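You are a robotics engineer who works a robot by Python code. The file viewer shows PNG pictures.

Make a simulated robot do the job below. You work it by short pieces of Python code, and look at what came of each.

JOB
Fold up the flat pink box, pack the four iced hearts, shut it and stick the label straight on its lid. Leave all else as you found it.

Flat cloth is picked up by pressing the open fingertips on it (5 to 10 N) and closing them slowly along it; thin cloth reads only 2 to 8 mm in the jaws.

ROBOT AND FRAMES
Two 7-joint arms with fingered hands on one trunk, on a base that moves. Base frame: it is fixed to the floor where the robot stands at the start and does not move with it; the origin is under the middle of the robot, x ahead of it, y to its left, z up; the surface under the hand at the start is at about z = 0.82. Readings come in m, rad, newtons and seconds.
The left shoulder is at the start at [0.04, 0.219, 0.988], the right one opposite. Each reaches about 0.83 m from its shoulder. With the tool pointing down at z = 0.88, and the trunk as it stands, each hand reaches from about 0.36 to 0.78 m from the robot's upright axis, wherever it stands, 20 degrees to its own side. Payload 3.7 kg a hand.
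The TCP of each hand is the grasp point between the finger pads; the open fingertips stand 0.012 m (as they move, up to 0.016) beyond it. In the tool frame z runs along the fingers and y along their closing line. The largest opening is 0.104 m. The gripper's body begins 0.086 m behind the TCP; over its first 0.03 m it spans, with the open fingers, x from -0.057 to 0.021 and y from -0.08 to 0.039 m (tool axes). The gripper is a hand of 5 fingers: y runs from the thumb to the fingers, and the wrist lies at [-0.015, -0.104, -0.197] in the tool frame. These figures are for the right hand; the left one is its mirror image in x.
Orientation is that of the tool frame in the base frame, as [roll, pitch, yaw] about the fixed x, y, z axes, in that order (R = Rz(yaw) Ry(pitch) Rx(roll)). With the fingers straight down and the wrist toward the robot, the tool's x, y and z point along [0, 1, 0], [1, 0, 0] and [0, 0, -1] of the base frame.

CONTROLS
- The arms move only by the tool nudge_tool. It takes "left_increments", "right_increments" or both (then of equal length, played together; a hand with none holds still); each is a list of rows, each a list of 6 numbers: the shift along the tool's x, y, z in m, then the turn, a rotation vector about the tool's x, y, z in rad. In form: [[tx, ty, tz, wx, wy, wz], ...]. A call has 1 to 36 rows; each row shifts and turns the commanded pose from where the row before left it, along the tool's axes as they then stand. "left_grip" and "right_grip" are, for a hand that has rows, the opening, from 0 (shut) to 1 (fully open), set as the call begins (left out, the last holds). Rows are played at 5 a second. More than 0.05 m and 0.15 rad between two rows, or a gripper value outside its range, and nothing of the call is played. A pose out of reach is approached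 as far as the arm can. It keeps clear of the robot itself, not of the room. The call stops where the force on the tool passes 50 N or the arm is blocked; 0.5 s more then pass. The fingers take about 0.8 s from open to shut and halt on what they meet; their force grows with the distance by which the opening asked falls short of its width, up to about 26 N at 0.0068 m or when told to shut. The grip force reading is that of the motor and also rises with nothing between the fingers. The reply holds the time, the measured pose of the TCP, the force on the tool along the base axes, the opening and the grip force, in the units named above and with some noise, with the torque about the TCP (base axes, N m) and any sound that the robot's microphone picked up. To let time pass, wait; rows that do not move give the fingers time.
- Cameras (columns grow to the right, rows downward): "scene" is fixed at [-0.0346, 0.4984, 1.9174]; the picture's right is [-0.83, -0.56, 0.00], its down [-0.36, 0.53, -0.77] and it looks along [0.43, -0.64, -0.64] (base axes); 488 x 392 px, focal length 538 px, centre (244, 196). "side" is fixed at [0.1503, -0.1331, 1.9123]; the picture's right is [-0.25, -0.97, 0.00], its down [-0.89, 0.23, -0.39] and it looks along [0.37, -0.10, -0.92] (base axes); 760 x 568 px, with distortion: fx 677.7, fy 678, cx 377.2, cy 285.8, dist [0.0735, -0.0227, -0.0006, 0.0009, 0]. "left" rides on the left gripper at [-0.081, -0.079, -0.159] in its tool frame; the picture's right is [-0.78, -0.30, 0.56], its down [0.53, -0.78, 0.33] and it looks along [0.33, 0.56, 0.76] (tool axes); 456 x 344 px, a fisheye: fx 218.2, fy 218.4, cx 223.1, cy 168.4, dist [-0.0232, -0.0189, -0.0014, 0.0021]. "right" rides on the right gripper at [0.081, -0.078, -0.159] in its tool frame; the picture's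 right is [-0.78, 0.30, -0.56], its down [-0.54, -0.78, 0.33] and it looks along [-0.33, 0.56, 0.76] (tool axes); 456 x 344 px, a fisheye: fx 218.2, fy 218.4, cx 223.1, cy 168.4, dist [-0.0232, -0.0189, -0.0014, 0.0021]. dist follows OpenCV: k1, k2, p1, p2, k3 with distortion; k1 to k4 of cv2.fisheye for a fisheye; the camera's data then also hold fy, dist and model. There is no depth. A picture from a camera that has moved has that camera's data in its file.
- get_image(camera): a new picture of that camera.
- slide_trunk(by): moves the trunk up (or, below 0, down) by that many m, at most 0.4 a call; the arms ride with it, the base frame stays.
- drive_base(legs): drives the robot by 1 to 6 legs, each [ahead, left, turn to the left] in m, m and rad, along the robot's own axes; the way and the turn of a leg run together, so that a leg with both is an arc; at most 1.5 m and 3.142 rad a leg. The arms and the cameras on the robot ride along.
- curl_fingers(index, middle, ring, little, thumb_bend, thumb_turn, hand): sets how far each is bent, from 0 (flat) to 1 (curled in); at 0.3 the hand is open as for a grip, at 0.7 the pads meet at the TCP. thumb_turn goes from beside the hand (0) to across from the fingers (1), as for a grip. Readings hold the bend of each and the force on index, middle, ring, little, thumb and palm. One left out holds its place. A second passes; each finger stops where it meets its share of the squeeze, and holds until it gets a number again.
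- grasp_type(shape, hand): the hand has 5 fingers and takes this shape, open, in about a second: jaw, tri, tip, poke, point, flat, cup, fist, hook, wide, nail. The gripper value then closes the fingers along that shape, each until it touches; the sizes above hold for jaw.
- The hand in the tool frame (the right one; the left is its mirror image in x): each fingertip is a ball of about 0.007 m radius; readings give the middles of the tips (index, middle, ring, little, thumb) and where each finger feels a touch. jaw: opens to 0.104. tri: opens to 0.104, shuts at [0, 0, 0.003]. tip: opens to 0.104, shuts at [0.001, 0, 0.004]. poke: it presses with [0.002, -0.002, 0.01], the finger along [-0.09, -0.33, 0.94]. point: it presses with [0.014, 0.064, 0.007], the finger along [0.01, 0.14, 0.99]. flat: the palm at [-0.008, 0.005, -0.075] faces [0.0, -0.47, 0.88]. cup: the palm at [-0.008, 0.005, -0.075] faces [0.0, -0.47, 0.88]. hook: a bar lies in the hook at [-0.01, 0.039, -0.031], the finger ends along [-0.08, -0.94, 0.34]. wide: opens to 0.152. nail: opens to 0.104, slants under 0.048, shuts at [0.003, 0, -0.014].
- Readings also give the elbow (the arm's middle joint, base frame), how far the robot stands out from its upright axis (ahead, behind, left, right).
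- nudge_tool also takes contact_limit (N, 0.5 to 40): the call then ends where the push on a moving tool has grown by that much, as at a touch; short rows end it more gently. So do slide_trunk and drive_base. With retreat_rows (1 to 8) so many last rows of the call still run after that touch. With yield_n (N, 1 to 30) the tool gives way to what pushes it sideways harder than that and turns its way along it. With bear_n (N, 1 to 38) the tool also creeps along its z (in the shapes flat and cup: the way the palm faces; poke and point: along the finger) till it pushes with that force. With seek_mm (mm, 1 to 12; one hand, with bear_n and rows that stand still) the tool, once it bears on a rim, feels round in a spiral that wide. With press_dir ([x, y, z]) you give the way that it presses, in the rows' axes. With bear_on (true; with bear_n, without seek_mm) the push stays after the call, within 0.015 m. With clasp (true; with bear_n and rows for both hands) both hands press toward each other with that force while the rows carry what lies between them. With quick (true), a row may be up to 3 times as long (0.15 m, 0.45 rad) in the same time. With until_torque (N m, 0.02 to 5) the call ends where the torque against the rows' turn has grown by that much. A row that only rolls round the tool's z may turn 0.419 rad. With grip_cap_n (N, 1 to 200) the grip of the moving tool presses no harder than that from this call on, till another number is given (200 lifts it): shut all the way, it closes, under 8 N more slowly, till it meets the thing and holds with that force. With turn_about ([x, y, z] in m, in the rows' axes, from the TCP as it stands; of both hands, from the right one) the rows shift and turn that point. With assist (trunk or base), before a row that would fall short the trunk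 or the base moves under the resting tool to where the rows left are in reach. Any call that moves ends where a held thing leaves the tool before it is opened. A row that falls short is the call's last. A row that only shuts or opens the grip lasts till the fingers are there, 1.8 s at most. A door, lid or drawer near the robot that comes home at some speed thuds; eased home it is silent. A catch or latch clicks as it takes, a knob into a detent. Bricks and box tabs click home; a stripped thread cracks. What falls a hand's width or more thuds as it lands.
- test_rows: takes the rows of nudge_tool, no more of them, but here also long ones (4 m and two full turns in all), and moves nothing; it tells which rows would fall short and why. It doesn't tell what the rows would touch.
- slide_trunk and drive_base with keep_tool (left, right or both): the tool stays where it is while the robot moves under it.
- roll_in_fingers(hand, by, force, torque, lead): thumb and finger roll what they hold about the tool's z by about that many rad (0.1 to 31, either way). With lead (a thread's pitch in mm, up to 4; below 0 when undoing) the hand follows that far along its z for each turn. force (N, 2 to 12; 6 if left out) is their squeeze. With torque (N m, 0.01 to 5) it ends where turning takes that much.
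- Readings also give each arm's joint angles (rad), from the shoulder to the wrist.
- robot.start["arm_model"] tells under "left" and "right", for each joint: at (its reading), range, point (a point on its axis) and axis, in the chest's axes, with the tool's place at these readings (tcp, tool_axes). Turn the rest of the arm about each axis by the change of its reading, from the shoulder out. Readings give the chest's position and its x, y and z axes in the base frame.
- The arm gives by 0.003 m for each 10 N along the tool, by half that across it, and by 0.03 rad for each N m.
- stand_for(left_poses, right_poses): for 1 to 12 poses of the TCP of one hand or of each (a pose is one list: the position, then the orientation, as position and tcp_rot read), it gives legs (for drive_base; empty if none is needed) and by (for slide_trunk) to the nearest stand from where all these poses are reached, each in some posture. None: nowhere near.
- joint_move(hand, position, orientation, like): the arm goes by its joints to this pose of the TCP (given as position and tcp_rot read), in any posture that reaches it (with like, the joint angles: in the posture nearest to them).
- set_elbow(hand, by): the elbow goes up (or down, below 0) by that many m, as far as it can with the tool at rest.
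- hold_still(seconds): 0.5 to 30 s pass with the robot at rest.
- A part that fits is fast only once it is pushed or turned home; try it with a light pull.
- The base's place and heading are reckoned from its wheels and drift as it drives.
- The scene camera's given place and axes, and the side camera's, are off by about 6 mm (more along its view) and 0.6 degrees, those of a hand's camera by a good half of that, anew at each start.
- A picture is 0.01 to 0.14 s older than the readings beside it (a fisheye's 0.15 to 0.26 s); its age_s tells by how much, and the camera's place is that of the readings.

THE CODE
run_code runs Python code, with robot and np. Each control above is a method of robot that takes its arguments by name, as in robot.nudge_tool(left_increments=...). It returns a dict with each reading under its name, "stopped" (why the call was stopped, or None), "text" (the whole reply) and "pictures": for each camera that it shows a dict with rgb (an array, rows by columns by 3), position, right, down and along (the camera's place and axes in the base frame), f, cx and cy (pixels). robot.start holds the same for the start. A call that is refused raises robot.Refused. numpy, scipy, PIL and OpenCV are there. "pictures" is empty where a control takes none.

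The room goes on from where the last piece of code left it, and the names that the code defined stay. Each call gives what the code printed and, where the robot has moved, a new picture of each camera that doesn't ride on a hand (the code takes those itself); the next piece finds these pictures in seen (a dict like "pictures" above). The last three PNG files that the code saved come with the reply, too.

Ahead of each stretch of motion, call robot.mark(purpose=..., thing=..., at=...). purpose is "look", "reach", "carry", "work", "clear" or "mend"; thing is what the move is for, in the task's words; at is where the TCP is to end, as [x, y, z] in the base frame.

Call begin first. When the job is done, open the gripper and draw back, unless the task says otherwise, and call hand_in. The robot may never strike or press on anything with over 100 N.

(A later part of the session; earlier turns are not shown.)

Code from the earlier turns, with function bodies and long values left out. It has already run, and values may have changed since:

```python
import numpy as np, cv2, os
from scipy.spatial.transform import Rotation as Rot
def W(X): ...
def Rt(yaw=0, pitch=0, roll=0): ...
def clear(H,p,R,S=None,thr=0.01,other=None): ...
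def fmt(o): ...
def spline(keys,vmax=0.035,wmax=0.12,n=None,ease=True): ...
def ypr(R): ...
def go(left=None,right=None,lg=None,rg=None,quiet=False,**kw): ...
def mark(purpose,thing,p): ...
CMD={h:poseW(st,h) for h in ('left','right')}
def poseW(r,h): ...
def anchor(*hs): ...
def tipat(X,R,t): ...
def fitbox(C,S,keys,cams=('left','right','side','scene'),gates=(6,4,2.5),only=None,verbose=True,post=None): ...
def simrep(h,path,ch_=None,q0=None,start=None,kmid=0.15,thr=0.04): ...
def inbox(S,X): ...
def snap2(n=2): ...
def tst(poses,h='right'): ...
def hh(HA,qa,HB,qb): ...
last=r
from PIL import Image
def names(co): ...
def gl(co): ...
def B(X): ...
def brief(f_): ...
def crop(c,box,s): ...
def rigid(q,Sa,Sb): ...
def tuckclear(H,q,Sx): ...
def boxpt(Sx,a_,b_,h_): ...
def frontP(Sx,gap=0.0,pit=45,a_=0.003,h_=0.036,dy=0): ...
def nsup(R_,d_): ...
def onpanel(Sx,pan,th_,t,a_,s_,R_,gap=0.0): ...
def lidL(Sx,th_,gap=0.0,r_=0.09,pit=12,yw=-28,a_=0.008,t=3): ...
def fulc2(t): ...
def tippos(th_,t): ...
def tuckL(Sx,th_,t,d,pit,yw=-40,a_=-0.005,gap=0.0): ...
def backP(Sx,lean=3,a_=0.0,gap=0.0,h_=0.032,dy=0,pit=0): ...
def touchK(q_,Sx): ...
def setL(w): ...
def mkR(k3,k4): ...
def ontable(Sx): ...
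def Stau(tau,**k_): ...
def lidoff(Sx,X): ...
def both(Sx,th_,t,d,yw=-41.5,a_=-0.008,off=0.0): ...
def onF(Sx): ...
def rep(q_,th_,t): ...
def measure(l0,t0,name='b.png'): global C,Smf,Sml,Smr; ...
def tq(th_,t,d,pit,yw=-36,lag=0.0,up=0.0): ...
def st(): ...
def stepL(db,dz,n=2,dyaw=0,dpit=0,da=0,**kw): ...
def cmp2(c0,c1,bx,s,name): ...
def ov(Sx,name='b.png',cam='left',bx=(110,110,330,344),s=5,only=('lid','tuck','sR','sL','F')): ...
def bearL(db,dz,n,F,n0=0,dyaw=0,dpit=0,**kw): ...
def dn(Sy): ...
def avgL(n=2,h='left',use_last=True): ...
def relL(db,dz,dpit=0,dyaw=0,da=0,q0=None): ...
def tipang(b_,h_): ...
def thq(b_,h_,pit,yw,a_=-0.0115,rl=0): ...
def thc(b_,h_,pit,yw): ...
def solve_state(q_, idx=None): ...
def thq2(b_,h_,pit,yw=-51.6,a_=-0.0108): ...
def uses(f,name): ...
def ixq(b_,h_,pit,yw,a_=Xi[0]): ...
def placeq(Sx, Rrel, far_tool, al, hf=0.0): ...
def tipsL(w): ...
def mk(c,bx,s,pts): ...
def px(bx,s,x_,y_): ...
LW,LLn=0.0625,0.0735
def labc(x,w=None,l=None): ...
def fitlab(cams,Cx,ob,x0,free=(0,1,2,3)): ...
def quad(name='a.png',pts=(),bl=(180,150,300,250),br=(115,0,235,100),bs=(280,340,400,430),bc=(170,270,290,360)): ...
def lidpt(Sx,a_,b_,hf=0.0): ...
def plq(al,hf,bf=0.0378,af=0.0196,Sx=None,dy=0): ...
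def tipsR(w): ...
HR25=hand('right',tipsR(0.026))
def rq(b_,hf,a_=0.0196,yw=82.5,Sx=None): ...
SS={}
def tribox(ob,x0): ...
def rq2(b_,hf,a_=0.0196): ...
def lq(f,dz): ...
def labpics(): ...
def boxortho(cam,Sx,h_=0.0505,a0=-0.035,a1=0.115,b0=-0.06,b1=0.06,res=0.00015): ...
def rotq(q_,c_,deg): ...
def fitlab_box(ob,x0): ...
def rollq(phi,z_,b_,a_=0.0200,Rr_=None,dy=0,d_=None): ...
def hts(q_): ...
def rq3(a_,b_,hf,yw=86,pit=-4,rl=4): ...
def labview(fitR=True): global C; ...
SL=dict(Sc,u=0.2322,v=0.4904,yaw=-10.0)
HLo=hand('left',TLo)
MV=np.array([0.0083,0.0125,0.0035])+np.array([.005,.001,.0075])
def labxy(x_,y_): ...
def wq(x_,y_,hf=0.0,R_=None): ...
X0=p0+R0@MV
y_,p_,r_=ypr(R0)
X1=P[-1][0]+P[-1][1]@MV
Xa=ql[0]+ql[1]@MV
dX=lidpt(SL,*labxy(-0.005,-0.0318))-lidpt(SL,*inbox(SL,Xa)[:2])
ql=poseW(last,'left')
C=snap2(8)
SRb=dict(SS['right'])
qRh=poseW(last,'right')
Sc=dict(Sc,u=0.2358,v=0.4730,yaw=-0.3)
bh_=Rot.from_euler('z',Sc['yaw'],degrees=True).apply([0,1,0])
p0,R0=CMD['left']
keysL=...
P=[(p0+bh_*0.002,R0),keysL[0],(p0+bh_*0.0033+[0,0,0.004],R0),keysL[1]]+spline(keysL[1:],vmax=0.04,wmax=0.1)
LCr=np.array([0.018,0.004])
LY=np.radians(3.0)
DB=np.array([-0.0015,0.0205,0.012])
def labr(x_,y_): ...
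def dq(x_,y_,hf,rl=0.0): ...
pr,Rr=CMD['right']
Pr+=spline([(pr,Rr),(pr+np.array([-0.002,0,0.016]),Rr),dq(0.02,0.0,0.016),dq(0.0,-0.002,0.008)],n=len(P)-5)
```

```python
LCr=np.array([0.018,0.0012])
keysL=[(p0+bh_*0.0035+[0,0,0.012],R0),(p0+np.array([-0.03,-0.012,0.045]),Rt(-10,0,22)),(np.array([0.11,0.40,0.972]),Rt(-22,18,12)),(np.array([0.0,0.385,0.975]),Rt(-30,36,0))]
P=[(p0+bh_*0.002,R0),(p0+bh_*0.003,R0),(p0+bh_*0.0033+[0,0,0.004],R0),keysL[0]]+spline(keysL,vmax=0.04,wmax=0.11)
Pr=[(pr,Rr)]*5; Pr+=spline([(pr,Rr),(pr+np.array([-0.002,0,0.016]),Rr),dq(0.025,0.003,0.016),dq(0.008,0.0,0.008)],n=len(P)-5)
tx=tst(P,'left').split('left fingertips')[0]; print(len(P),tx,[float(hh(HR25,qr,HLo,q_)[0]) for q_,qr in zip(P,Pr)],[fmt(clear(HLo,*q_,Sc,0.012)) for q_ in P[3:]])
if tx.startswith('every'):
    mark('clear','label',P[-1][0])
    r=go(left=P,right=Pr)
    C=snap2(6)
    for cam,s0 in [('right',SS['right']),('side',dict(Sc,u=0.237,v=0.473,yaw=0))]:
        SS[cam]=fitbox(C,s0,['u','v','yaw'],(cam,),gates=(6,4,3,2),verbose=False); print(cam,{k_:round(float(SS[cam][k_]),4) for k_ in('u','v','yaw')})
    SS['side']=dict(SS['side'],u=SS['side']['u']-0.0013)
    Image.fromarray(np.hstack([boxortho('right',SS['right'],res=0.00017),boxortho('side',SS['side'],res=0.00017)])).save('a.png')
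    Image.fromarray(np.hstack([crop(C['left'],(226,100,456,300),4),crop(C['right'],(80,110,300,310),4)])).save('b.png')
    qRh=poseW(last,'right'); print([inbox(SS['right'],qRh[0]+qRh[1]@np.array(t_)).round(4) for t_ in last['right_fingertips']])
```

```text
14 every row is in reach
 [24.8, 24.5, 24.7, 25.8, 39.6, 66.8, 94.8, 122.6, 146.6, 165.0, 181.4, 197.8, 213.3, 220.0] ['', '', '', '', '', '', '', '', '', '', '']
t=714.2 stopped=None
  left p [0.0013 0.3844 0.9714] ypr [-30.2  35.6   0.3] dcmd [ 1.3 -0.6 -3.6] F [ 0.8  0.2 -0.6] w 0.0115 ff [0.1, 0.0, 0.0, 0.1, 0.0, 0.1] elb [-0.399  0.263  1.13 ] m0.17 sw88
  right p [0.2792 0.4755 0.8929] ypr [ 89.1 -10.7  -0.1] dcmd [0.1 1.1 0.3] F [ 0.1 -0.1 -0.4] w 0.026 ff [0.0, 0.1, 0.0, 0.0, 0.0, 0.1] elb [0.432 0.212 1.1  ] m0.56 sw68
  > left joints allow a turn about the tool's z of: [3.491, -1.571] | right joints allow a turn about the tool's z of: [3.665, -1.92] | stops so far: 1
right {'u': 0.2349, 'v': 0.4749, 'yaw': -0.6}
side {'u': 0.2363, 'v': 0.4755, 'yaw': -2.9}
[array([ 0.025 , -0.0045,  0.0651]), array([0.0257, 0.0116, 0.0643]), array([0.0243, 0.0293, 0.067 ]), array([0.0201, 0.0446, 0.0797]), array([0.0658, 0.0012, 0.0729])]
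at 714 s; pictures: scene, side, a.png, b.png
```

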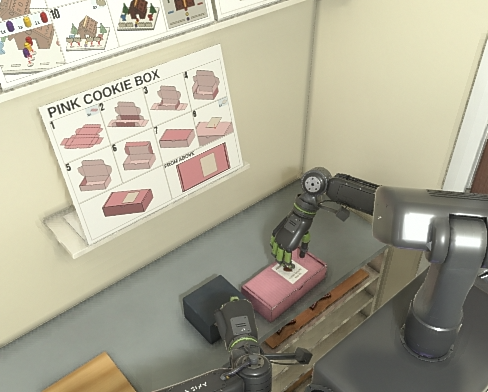

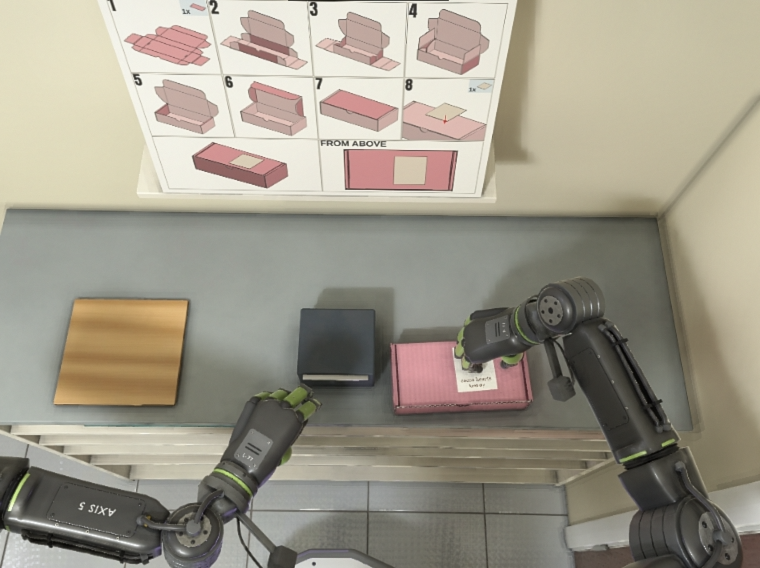

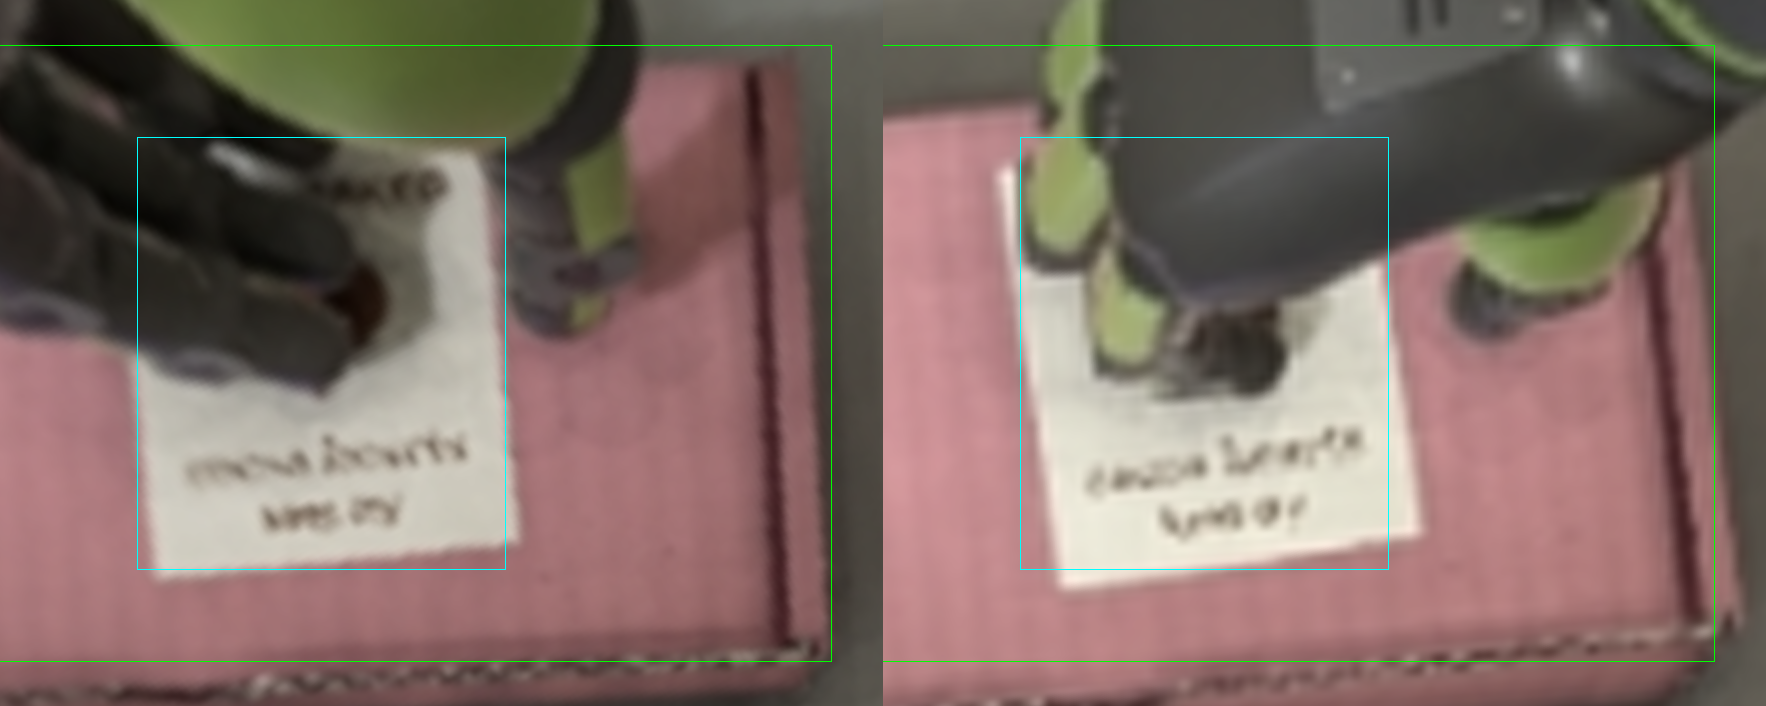

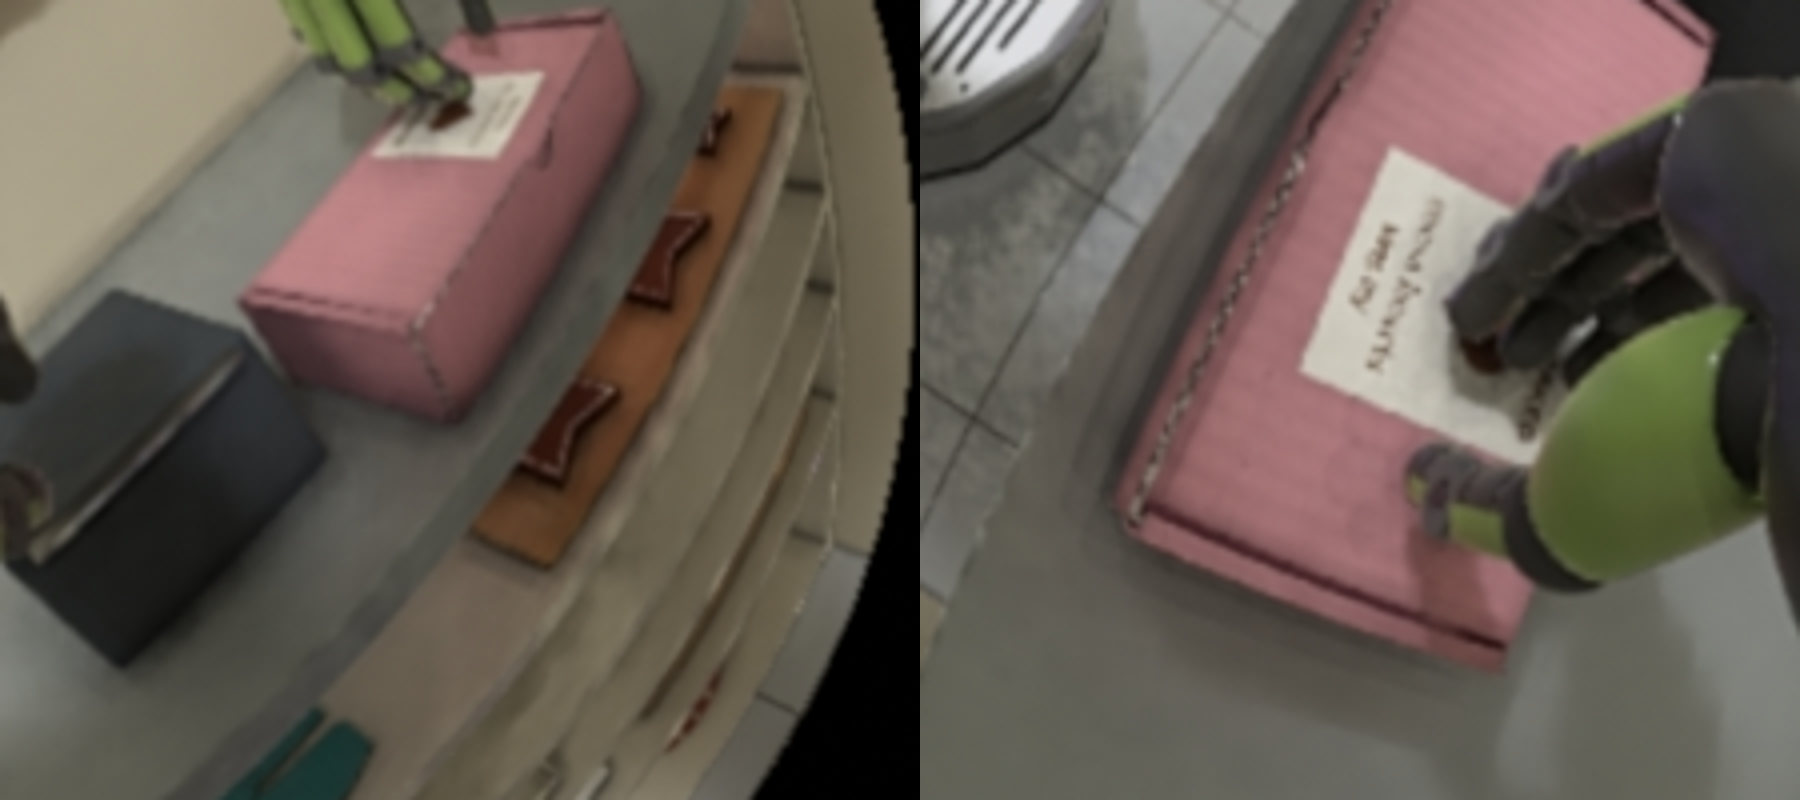

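```python
for cam,s0 in [('right',dict(Sc,u=0.2335,v=0.4712,yaw=2.4)),('side',dict(Sc,u=0.2365,v=0.4675,yaw=3.0))]:
    SS[cam]=fitbox(C,s0,['u','v','yaw'],(cam,),gates=(4,3,2,1.5),verbose=False); print(cam,{k_:round(float(SS[cam][k_]),4) for k_ in('u','v','yaw')})
SS['side']=dict(SS['side'],u=SS['side']['u']-0.0013)
Image.fromarray(np.hstack([boxortho('right',SS['right'],res=0.00017),boxortho('side',SS['side'],res=0.00017)])).save('a.png')
print([inbox(SS['right'],qRh[0]+qRh[1]@np.array(t_)).round(4) for t_ in last['right_fingertips']])
tp=[qRh[0]+qRh[1]@np.array(t_) for t_ in last['right_fingertips']]
Image.fromarray(np.hstack([mk(C['right'],(170,140,290,260),7,tp),mk(C['side'],(430,300,550,420),7,tp)])).save('b.png')
```

```text
right {'u': 0.2329, 'v': 0.4697, 'yaw': 2.7}
side {'u': 0.2355, 'v': 0.4673, 'yaw': 3.4}
[array([ 0.027 , -0.0008,  0.0651]), array([0.0285, 0.0152, 0.0643]), array([0.0282, 0.033 , 0.067 ]), array([0.0249, 0.0484, 0.0797]), array([0.068 , 0.0025, 0.0729])]
at 714 s; pictures: a.png, b.png
```

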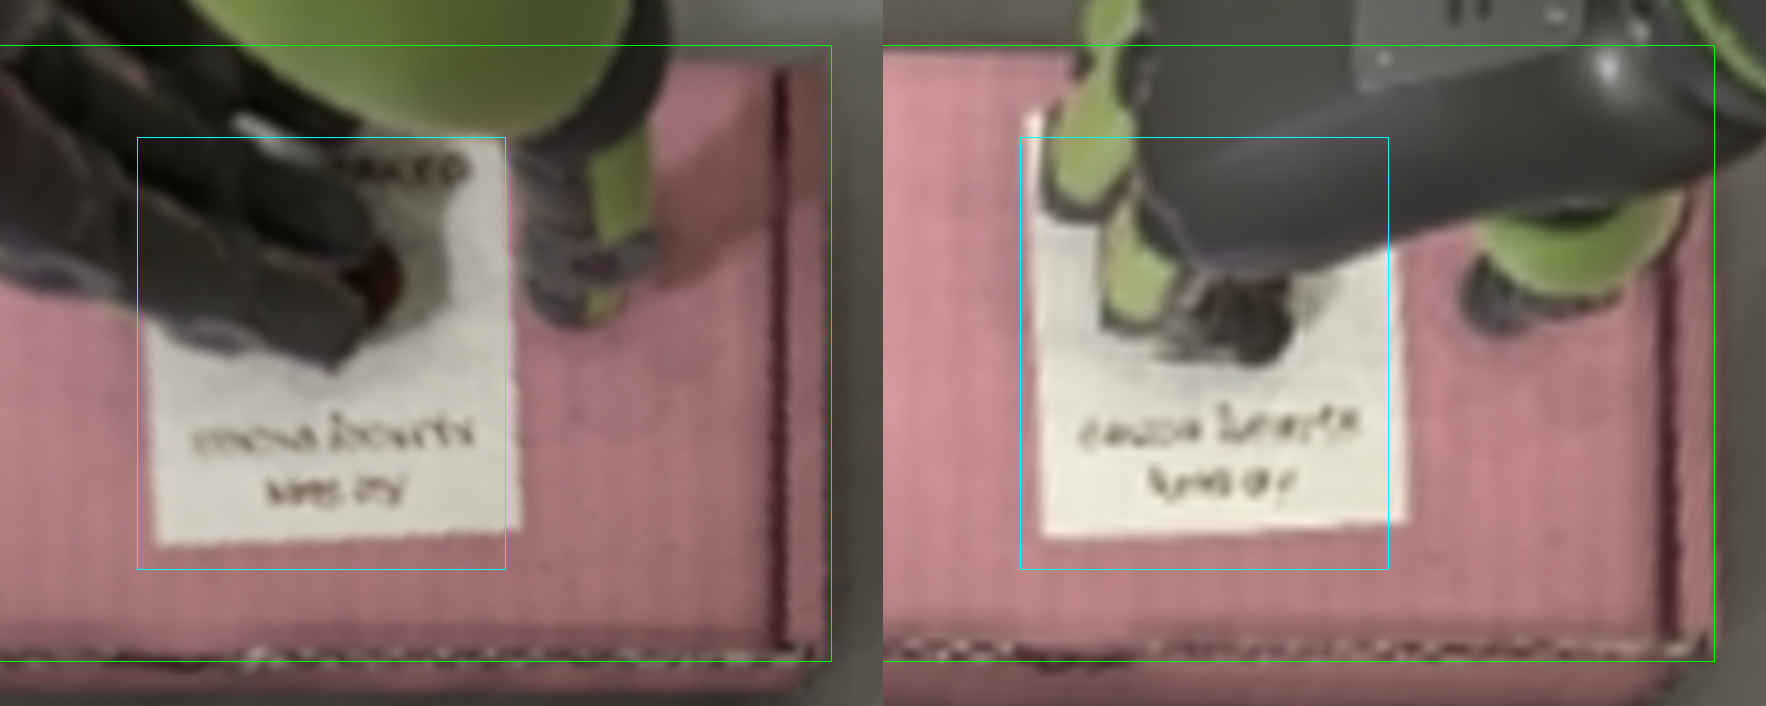

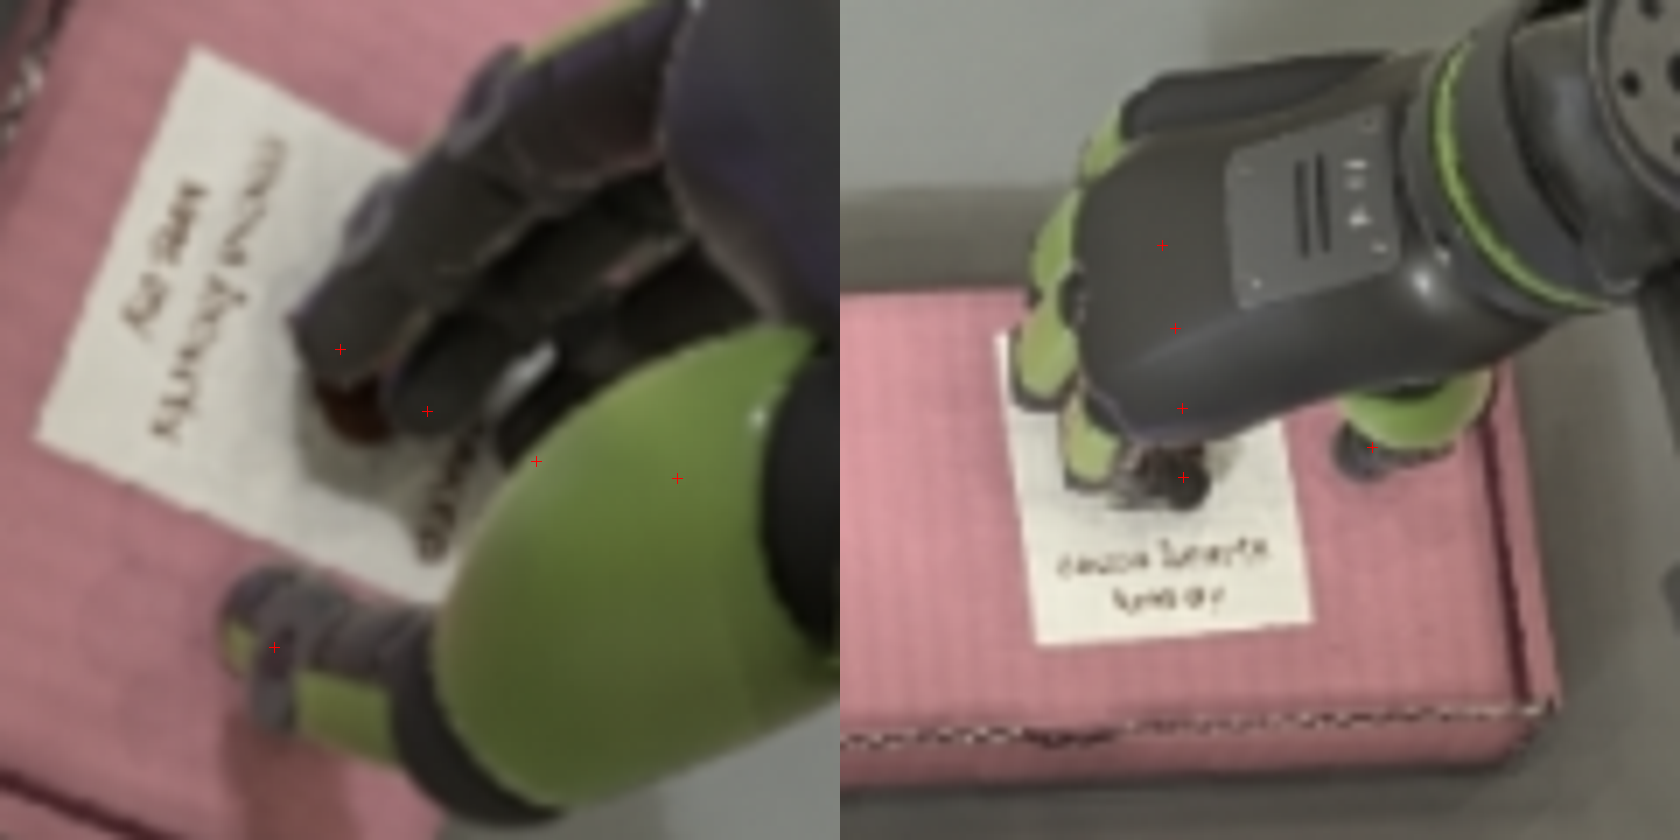

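```python
import inspect
print(DB, LW, LLn)
C=snap2(2)
print(C.keys())
from PIL import Image
for cam in ['right','side']:
    im=boxortho(cam,SS[cam],res=0.00017)
    Image.fromarray(im).save(f'/tmp/o_{cam}.png')
Image.fromarray(np.clip(C['right']['rgb'],0,255).astype(np.uint8)).resize((1368,1032),Image.LANCZOS).save('/tmp/r.png')
print(CMD['right'][0], ypr(CMD['right'][1]))
```

```text
[-0.0015  0.0205  0.012 ] 0.0625 0.0735
dict_keys(['left', 'right', 'side', 'scene'])
[0.2791 0.4744 0.8926] [ 89.2 -11.   -0. ]
at 714 s; pictures: o_right.png, o_side.png, r.png
```

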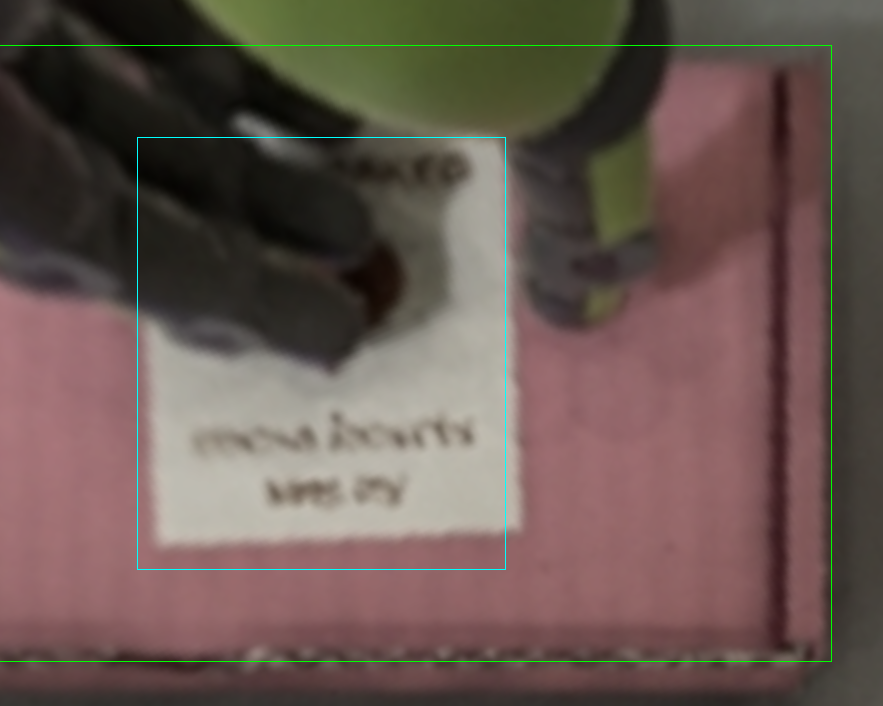

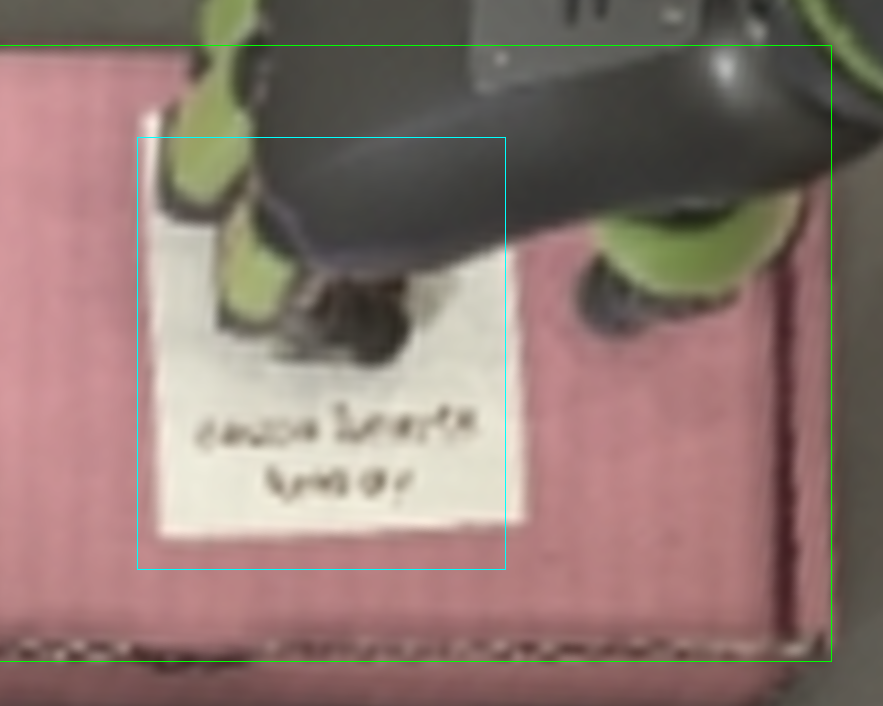

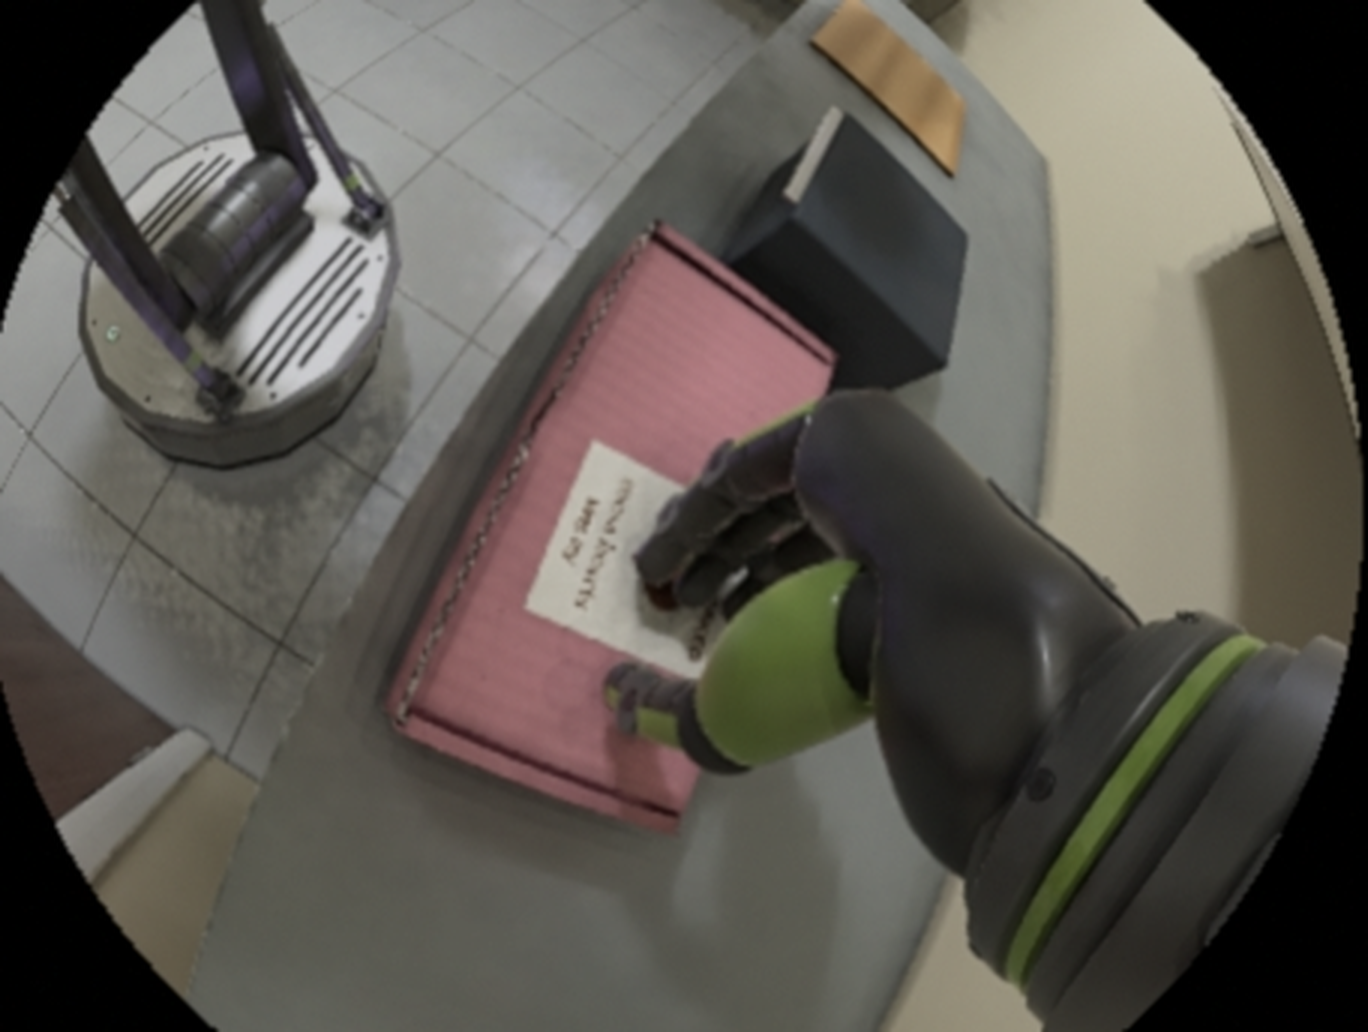

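```python
SRb=dict(SS['right']); LCr=np.array([0.0215,0.005]); LY=np.radians(2.3)
P=spline([CMD['right'],dq(.008,0,.003),dq(.008,0,-.004)],vmax=0.004)
for p,R in P: print(np.round(p,4),ypr(R))
tips=np.array(last['right_fingertips'])
def tipsbox(pose):
    p,R=pose
    X=(R@tips.T).T+p
    R_=Rot.from_euler('z',SRb['yaw'],degrees=True).as_matrix()
    Y=(X-[SRb['u'],SRb['v'],SRb['z']])@R_
    hl=np.array([lidpt(SRb,y[0],y[1],0)[2] for y in Y])
    return np.c_[Y[:,:2],X[:,2]-0.007-hl]
print(np.round(tipsbox(CMD['right']),4))
print(np.round(tipsbox(dq(.008,0,0)),4))
print(np.round(tipsbox(dq(.008,0,0,3)),4))
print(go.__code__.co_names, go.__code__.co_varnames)
```

```text
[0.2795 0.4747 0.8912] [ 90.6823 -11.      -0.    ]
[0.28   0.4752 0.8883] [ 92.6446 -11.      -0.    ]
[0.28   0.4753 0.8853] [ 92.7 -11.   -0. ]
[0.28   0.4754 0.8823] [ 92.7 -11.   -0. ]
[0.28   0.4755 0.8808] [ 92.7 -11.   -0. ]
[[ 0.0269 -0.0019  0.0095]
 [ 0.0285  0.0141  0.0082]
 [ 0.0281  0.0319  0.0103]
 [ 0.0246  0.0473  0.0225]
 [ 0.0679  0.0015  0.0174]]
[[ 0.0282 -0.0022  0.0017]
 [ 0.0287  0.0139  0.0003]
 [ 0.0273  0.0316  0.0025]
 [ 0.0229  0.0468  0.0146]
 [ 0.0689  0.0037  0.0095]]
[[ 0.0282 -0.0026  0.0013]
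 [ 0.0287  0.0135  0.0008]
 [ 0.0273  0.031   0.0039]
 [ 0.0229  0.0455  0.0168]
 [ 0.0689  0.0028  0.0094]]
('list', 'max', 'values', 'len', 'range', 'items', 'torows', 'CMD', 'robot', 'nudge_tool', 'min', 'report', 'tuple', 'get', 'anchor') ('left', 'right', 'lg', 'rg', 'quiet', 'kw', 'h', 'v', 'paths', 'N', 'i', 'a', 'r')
at 714 s; pictures: none, as the robot has not moved
```

```python
k=dq(.008,.005,-.006,-1.0)
mark('work','label: press it down on the lid',k[0])
P=spline([CMD['right'],dq(.008,.005,.004,-1.0)],n=2)+[dq(.008,.005,h,-1.0) for h in (.001,-.002,-.004,-.006)]
r=go(right=P,contact_limit=10)
print(last['right_finger forces'], last.get('stopped'))
tips=np.array(last['right_fingertips'])
print(np.round(tipsbox(poseW('right')),4))
C=snap2(1)
Image.fromarray(np.clip(C['right']['rgb'],0,255).astype(np.uint8)).resize((1368,1032),Image.LANCZOS).save('/tmp/r.png')
Image.fromarray(boxortho('side',SS['side'],res=0.00017)).save('/tmp/o_side.png')
```

```text
t=716.2 stopped=stopped in row 6 (right hand): the force on the tool changed by as much as was asked; the commanded pose now lies on the row's line, as far along as the tool got
  left p [0.0008 0.3843 0.9718] ypr [-30.2  35.6   0.3] dcmd [ 0.8 -0.7 -3.2] F [-0.7 -0.3 -0.5] w 0.0115 ff [0.0, 0.0, 0.1, 0.0, 0.0, 0.1] elb [-0.398  0.264  1.131] m0.17 sw88
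  right p [0.2771 0.4818 0.8861] ypr [ 92.7 -10.2  -0.9] dcmd [-2.4  1.1  7.1] F [-0.8  0.4  3.1] w 0.025 ff [2.0, 1.0, 0.1, 0.0, 0.1, 0.0] elb [0.422 0.222 1.098] m0.52 sw67
  > right_touch: [[0.0018, 0.021, 0.0124], [-0.0159, 0.0172, 0.0121], -, -, -] | right joints allow a turn about the tool's z of: [3.665, -1.92] | stops so far: 1 | stopped in row 6 (right hand): the force on the tool changed by as much as was asked; the commanded pose now lies on the row's line, as far along as the tool got
[2.0, 1.0, 0.1, 0.0, 0.1, 0.0] stopped in row 6 (right hand): the force on the tool changed by as much as was asked; the commanded pose now lies on the row's line, as far along as the tool got
Traceback (most recent call last):
  File "code532", line 7, in <module>
    print(np.round(tipsbox(poseW('right')),4))
                           ~~~~~^^^^^^^^^
TypeError: poseW() missing 1 required positional argument: 'h'
at 716 s; pictures: scene, side
```

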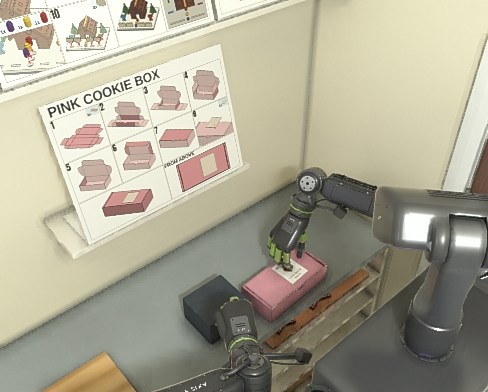

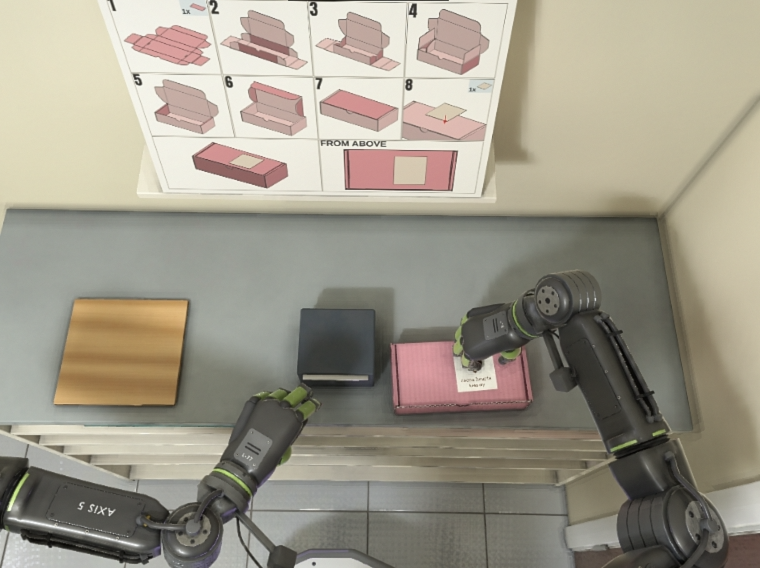

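```python
tips=np.array(last['right_fingertips'])
print(np.round(tipsbox(poseW(last,'right')),4))
print(np.round(tipsbox(CMD['right']),4), CMD['right'][0], ypr(CMD['right'][1]))
C=snap2(1)
Image.fromarray(np.clip(C['right']['rgb'],0,255).astype(np.uint8)).resize((1368,1032),Image.LANCZOS).save('/tmp/r.png')
Image.fromarray(boxortho('side',SS['side'],res=0.00017)).save('/tmp/o_side.png')
Image.fromarray(boxortho('right',SS['right'],res=0.00017)).save('/tmp/o_right.png')
```

```text
[[0.0255 0.0044 0.0031]
 [0.026  0.0204 0.0015]
 [0.0246 0.0382 0.0034]
 [0.0204 0.0536 0.0154]
 [0.0663 0.0104 0.0103]]
[[0.0257 0.0043 0.0021]
 [0.0263 0.0204 0.0005]
 [0.0248 0.0381 0.0024]
 [0.0206 0.0535 0.0144]
 [0.0665 0.0103 0.0094]] [0.2773 0.4818 0.8852] [ 92.6788 -10.3012  -0.9325]
at 716 s; pictures: r.png, o_side.png, o_right.png
```

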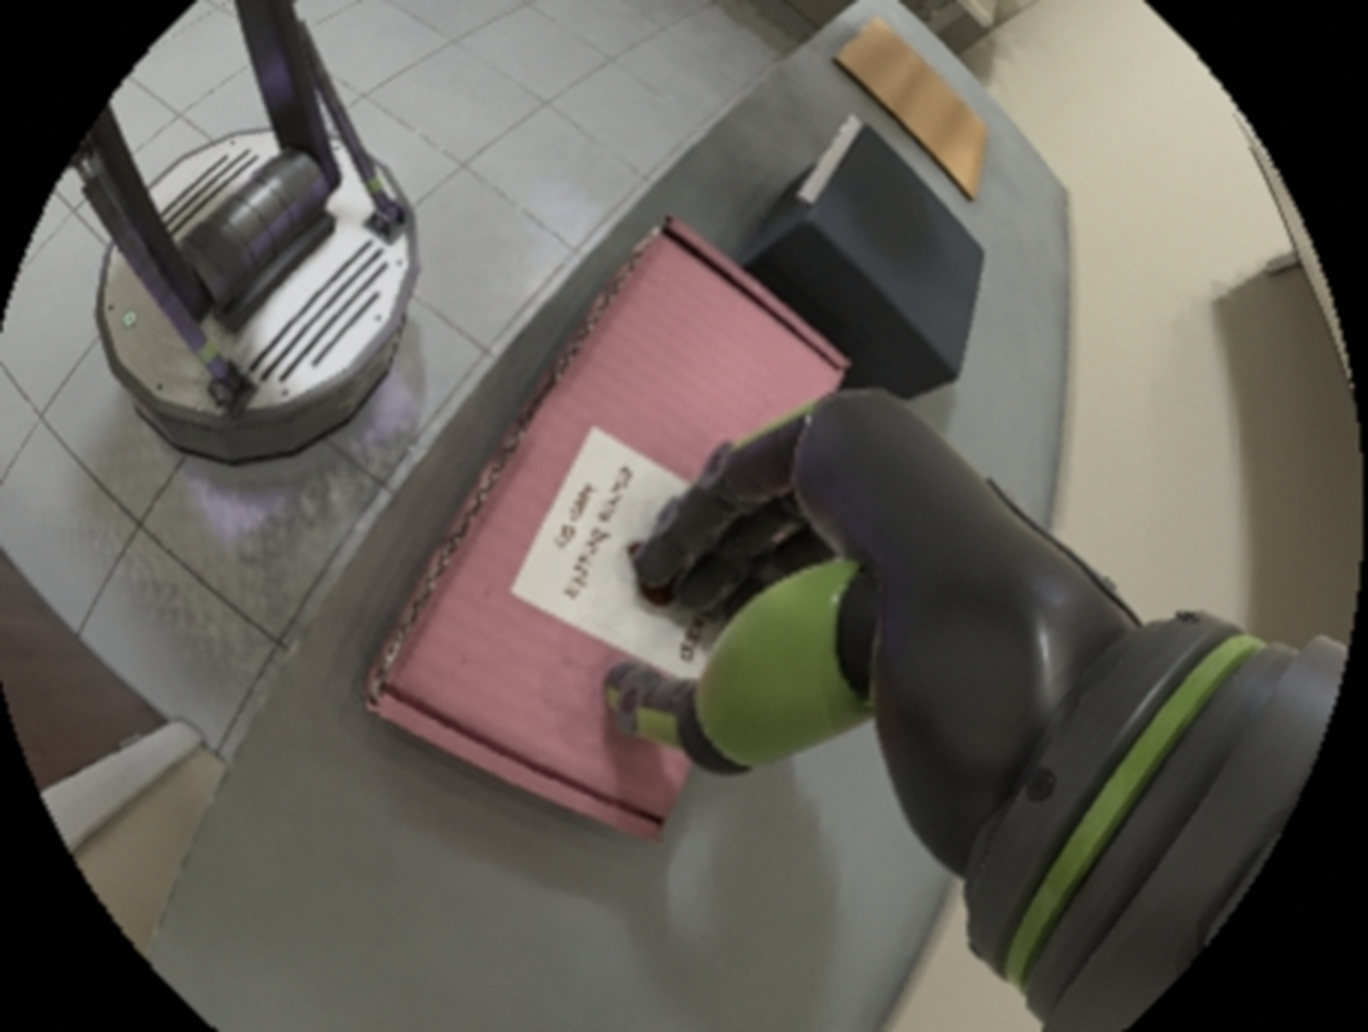

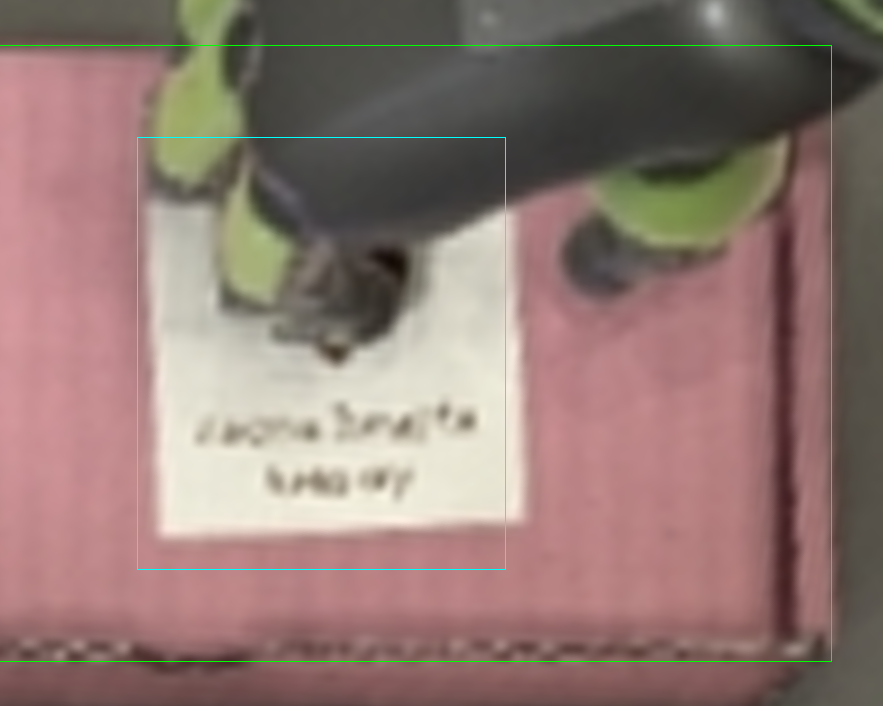

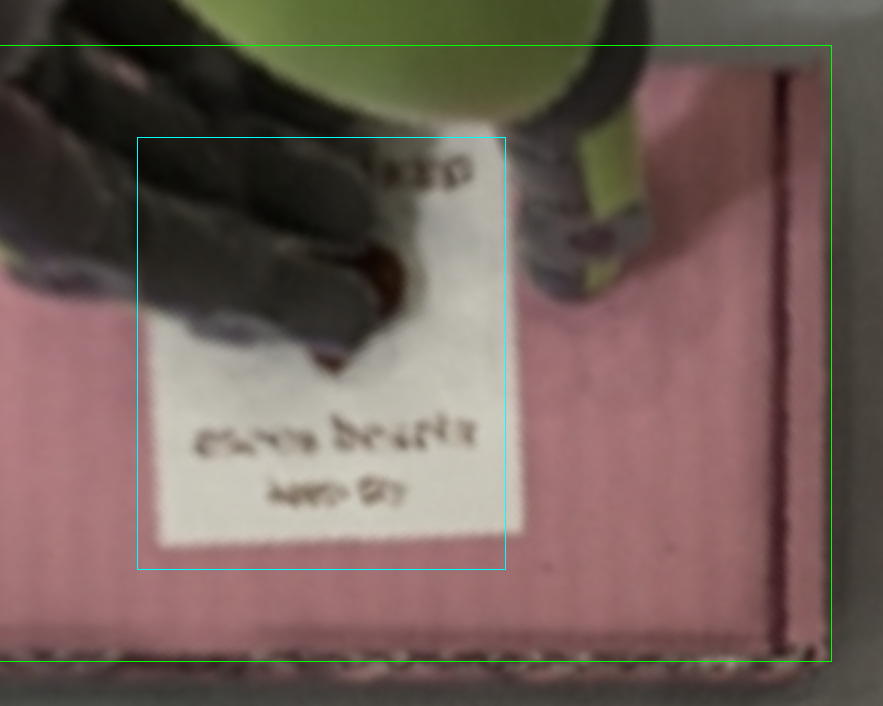

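```python
def dabs(cur,pts,deep=-.0025,rl=-1.0):
    P=[]
    for q in pts:
        cx,cy=cur; x,y=q
        P+=[dq(cx,cy,.006,rl),dq(.7*cx+.3*x,.7*cy+.3*y,.010,rl),dq(.1*cx+.9*x,.1*cy+.9*y,.009,rl),dq(x,y,.004,rl),dq(x,y,deep,rl),dq(x,y,deep,rl)]
        cur=q
    return P
pts=[(.008,.023),(.0245,.023),(.0245,0),(.0245,-.023),(.008,-.023)]
P=dabs((.006,.005),pts)
mark('work','label: press it down on the lid',P[-1][0])
r=go(right=P)
C=snap2(1)
Image.fromarray(boxortho('side',SS['side'],res=0.00017)).save('/tmp/o_side.png')
Image.fromarray(boxortho('right',SS['right'],res=0.00017)).save('/tmp/o_right.png')
```

```text
t=722.4 stopped=None
  left p [0.0011 0.3831 0.9722] ypr [-30.1  35.6   0.3] dcmd [ 1.1 -1.9 -2.8] F [-0.5  0.2 -0.2] w 0.0115 ff [0.1, 0.1, 0.0, 0.0, 0.0, 0.0] elb [-0.4    0.262  1.126] m0.17 sw88
  right p [0.2823 0.4511 0.8852] ypr [ 92.6 -11.3  -0.9] dcmd [ 0.3 -1.7  3.7] F [ 0.  -0.4  4.9] w 0.026 ff [4.5, 1.2, 0.1, 0.1, 0.1, 0.0] elb [0.443 0.202 1.102] m0.54 sw69
  > right_touch: [[0.0022, 0.0196, 0.0111], [-0.0149, 0.0163, 0.0109], -, -, -] | right joints allow a turn about the tool's z of: [2.618, -2.094] | stops so far: 1
at 722 s; pictures: scene, side, o_side.png, o_right.png
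```

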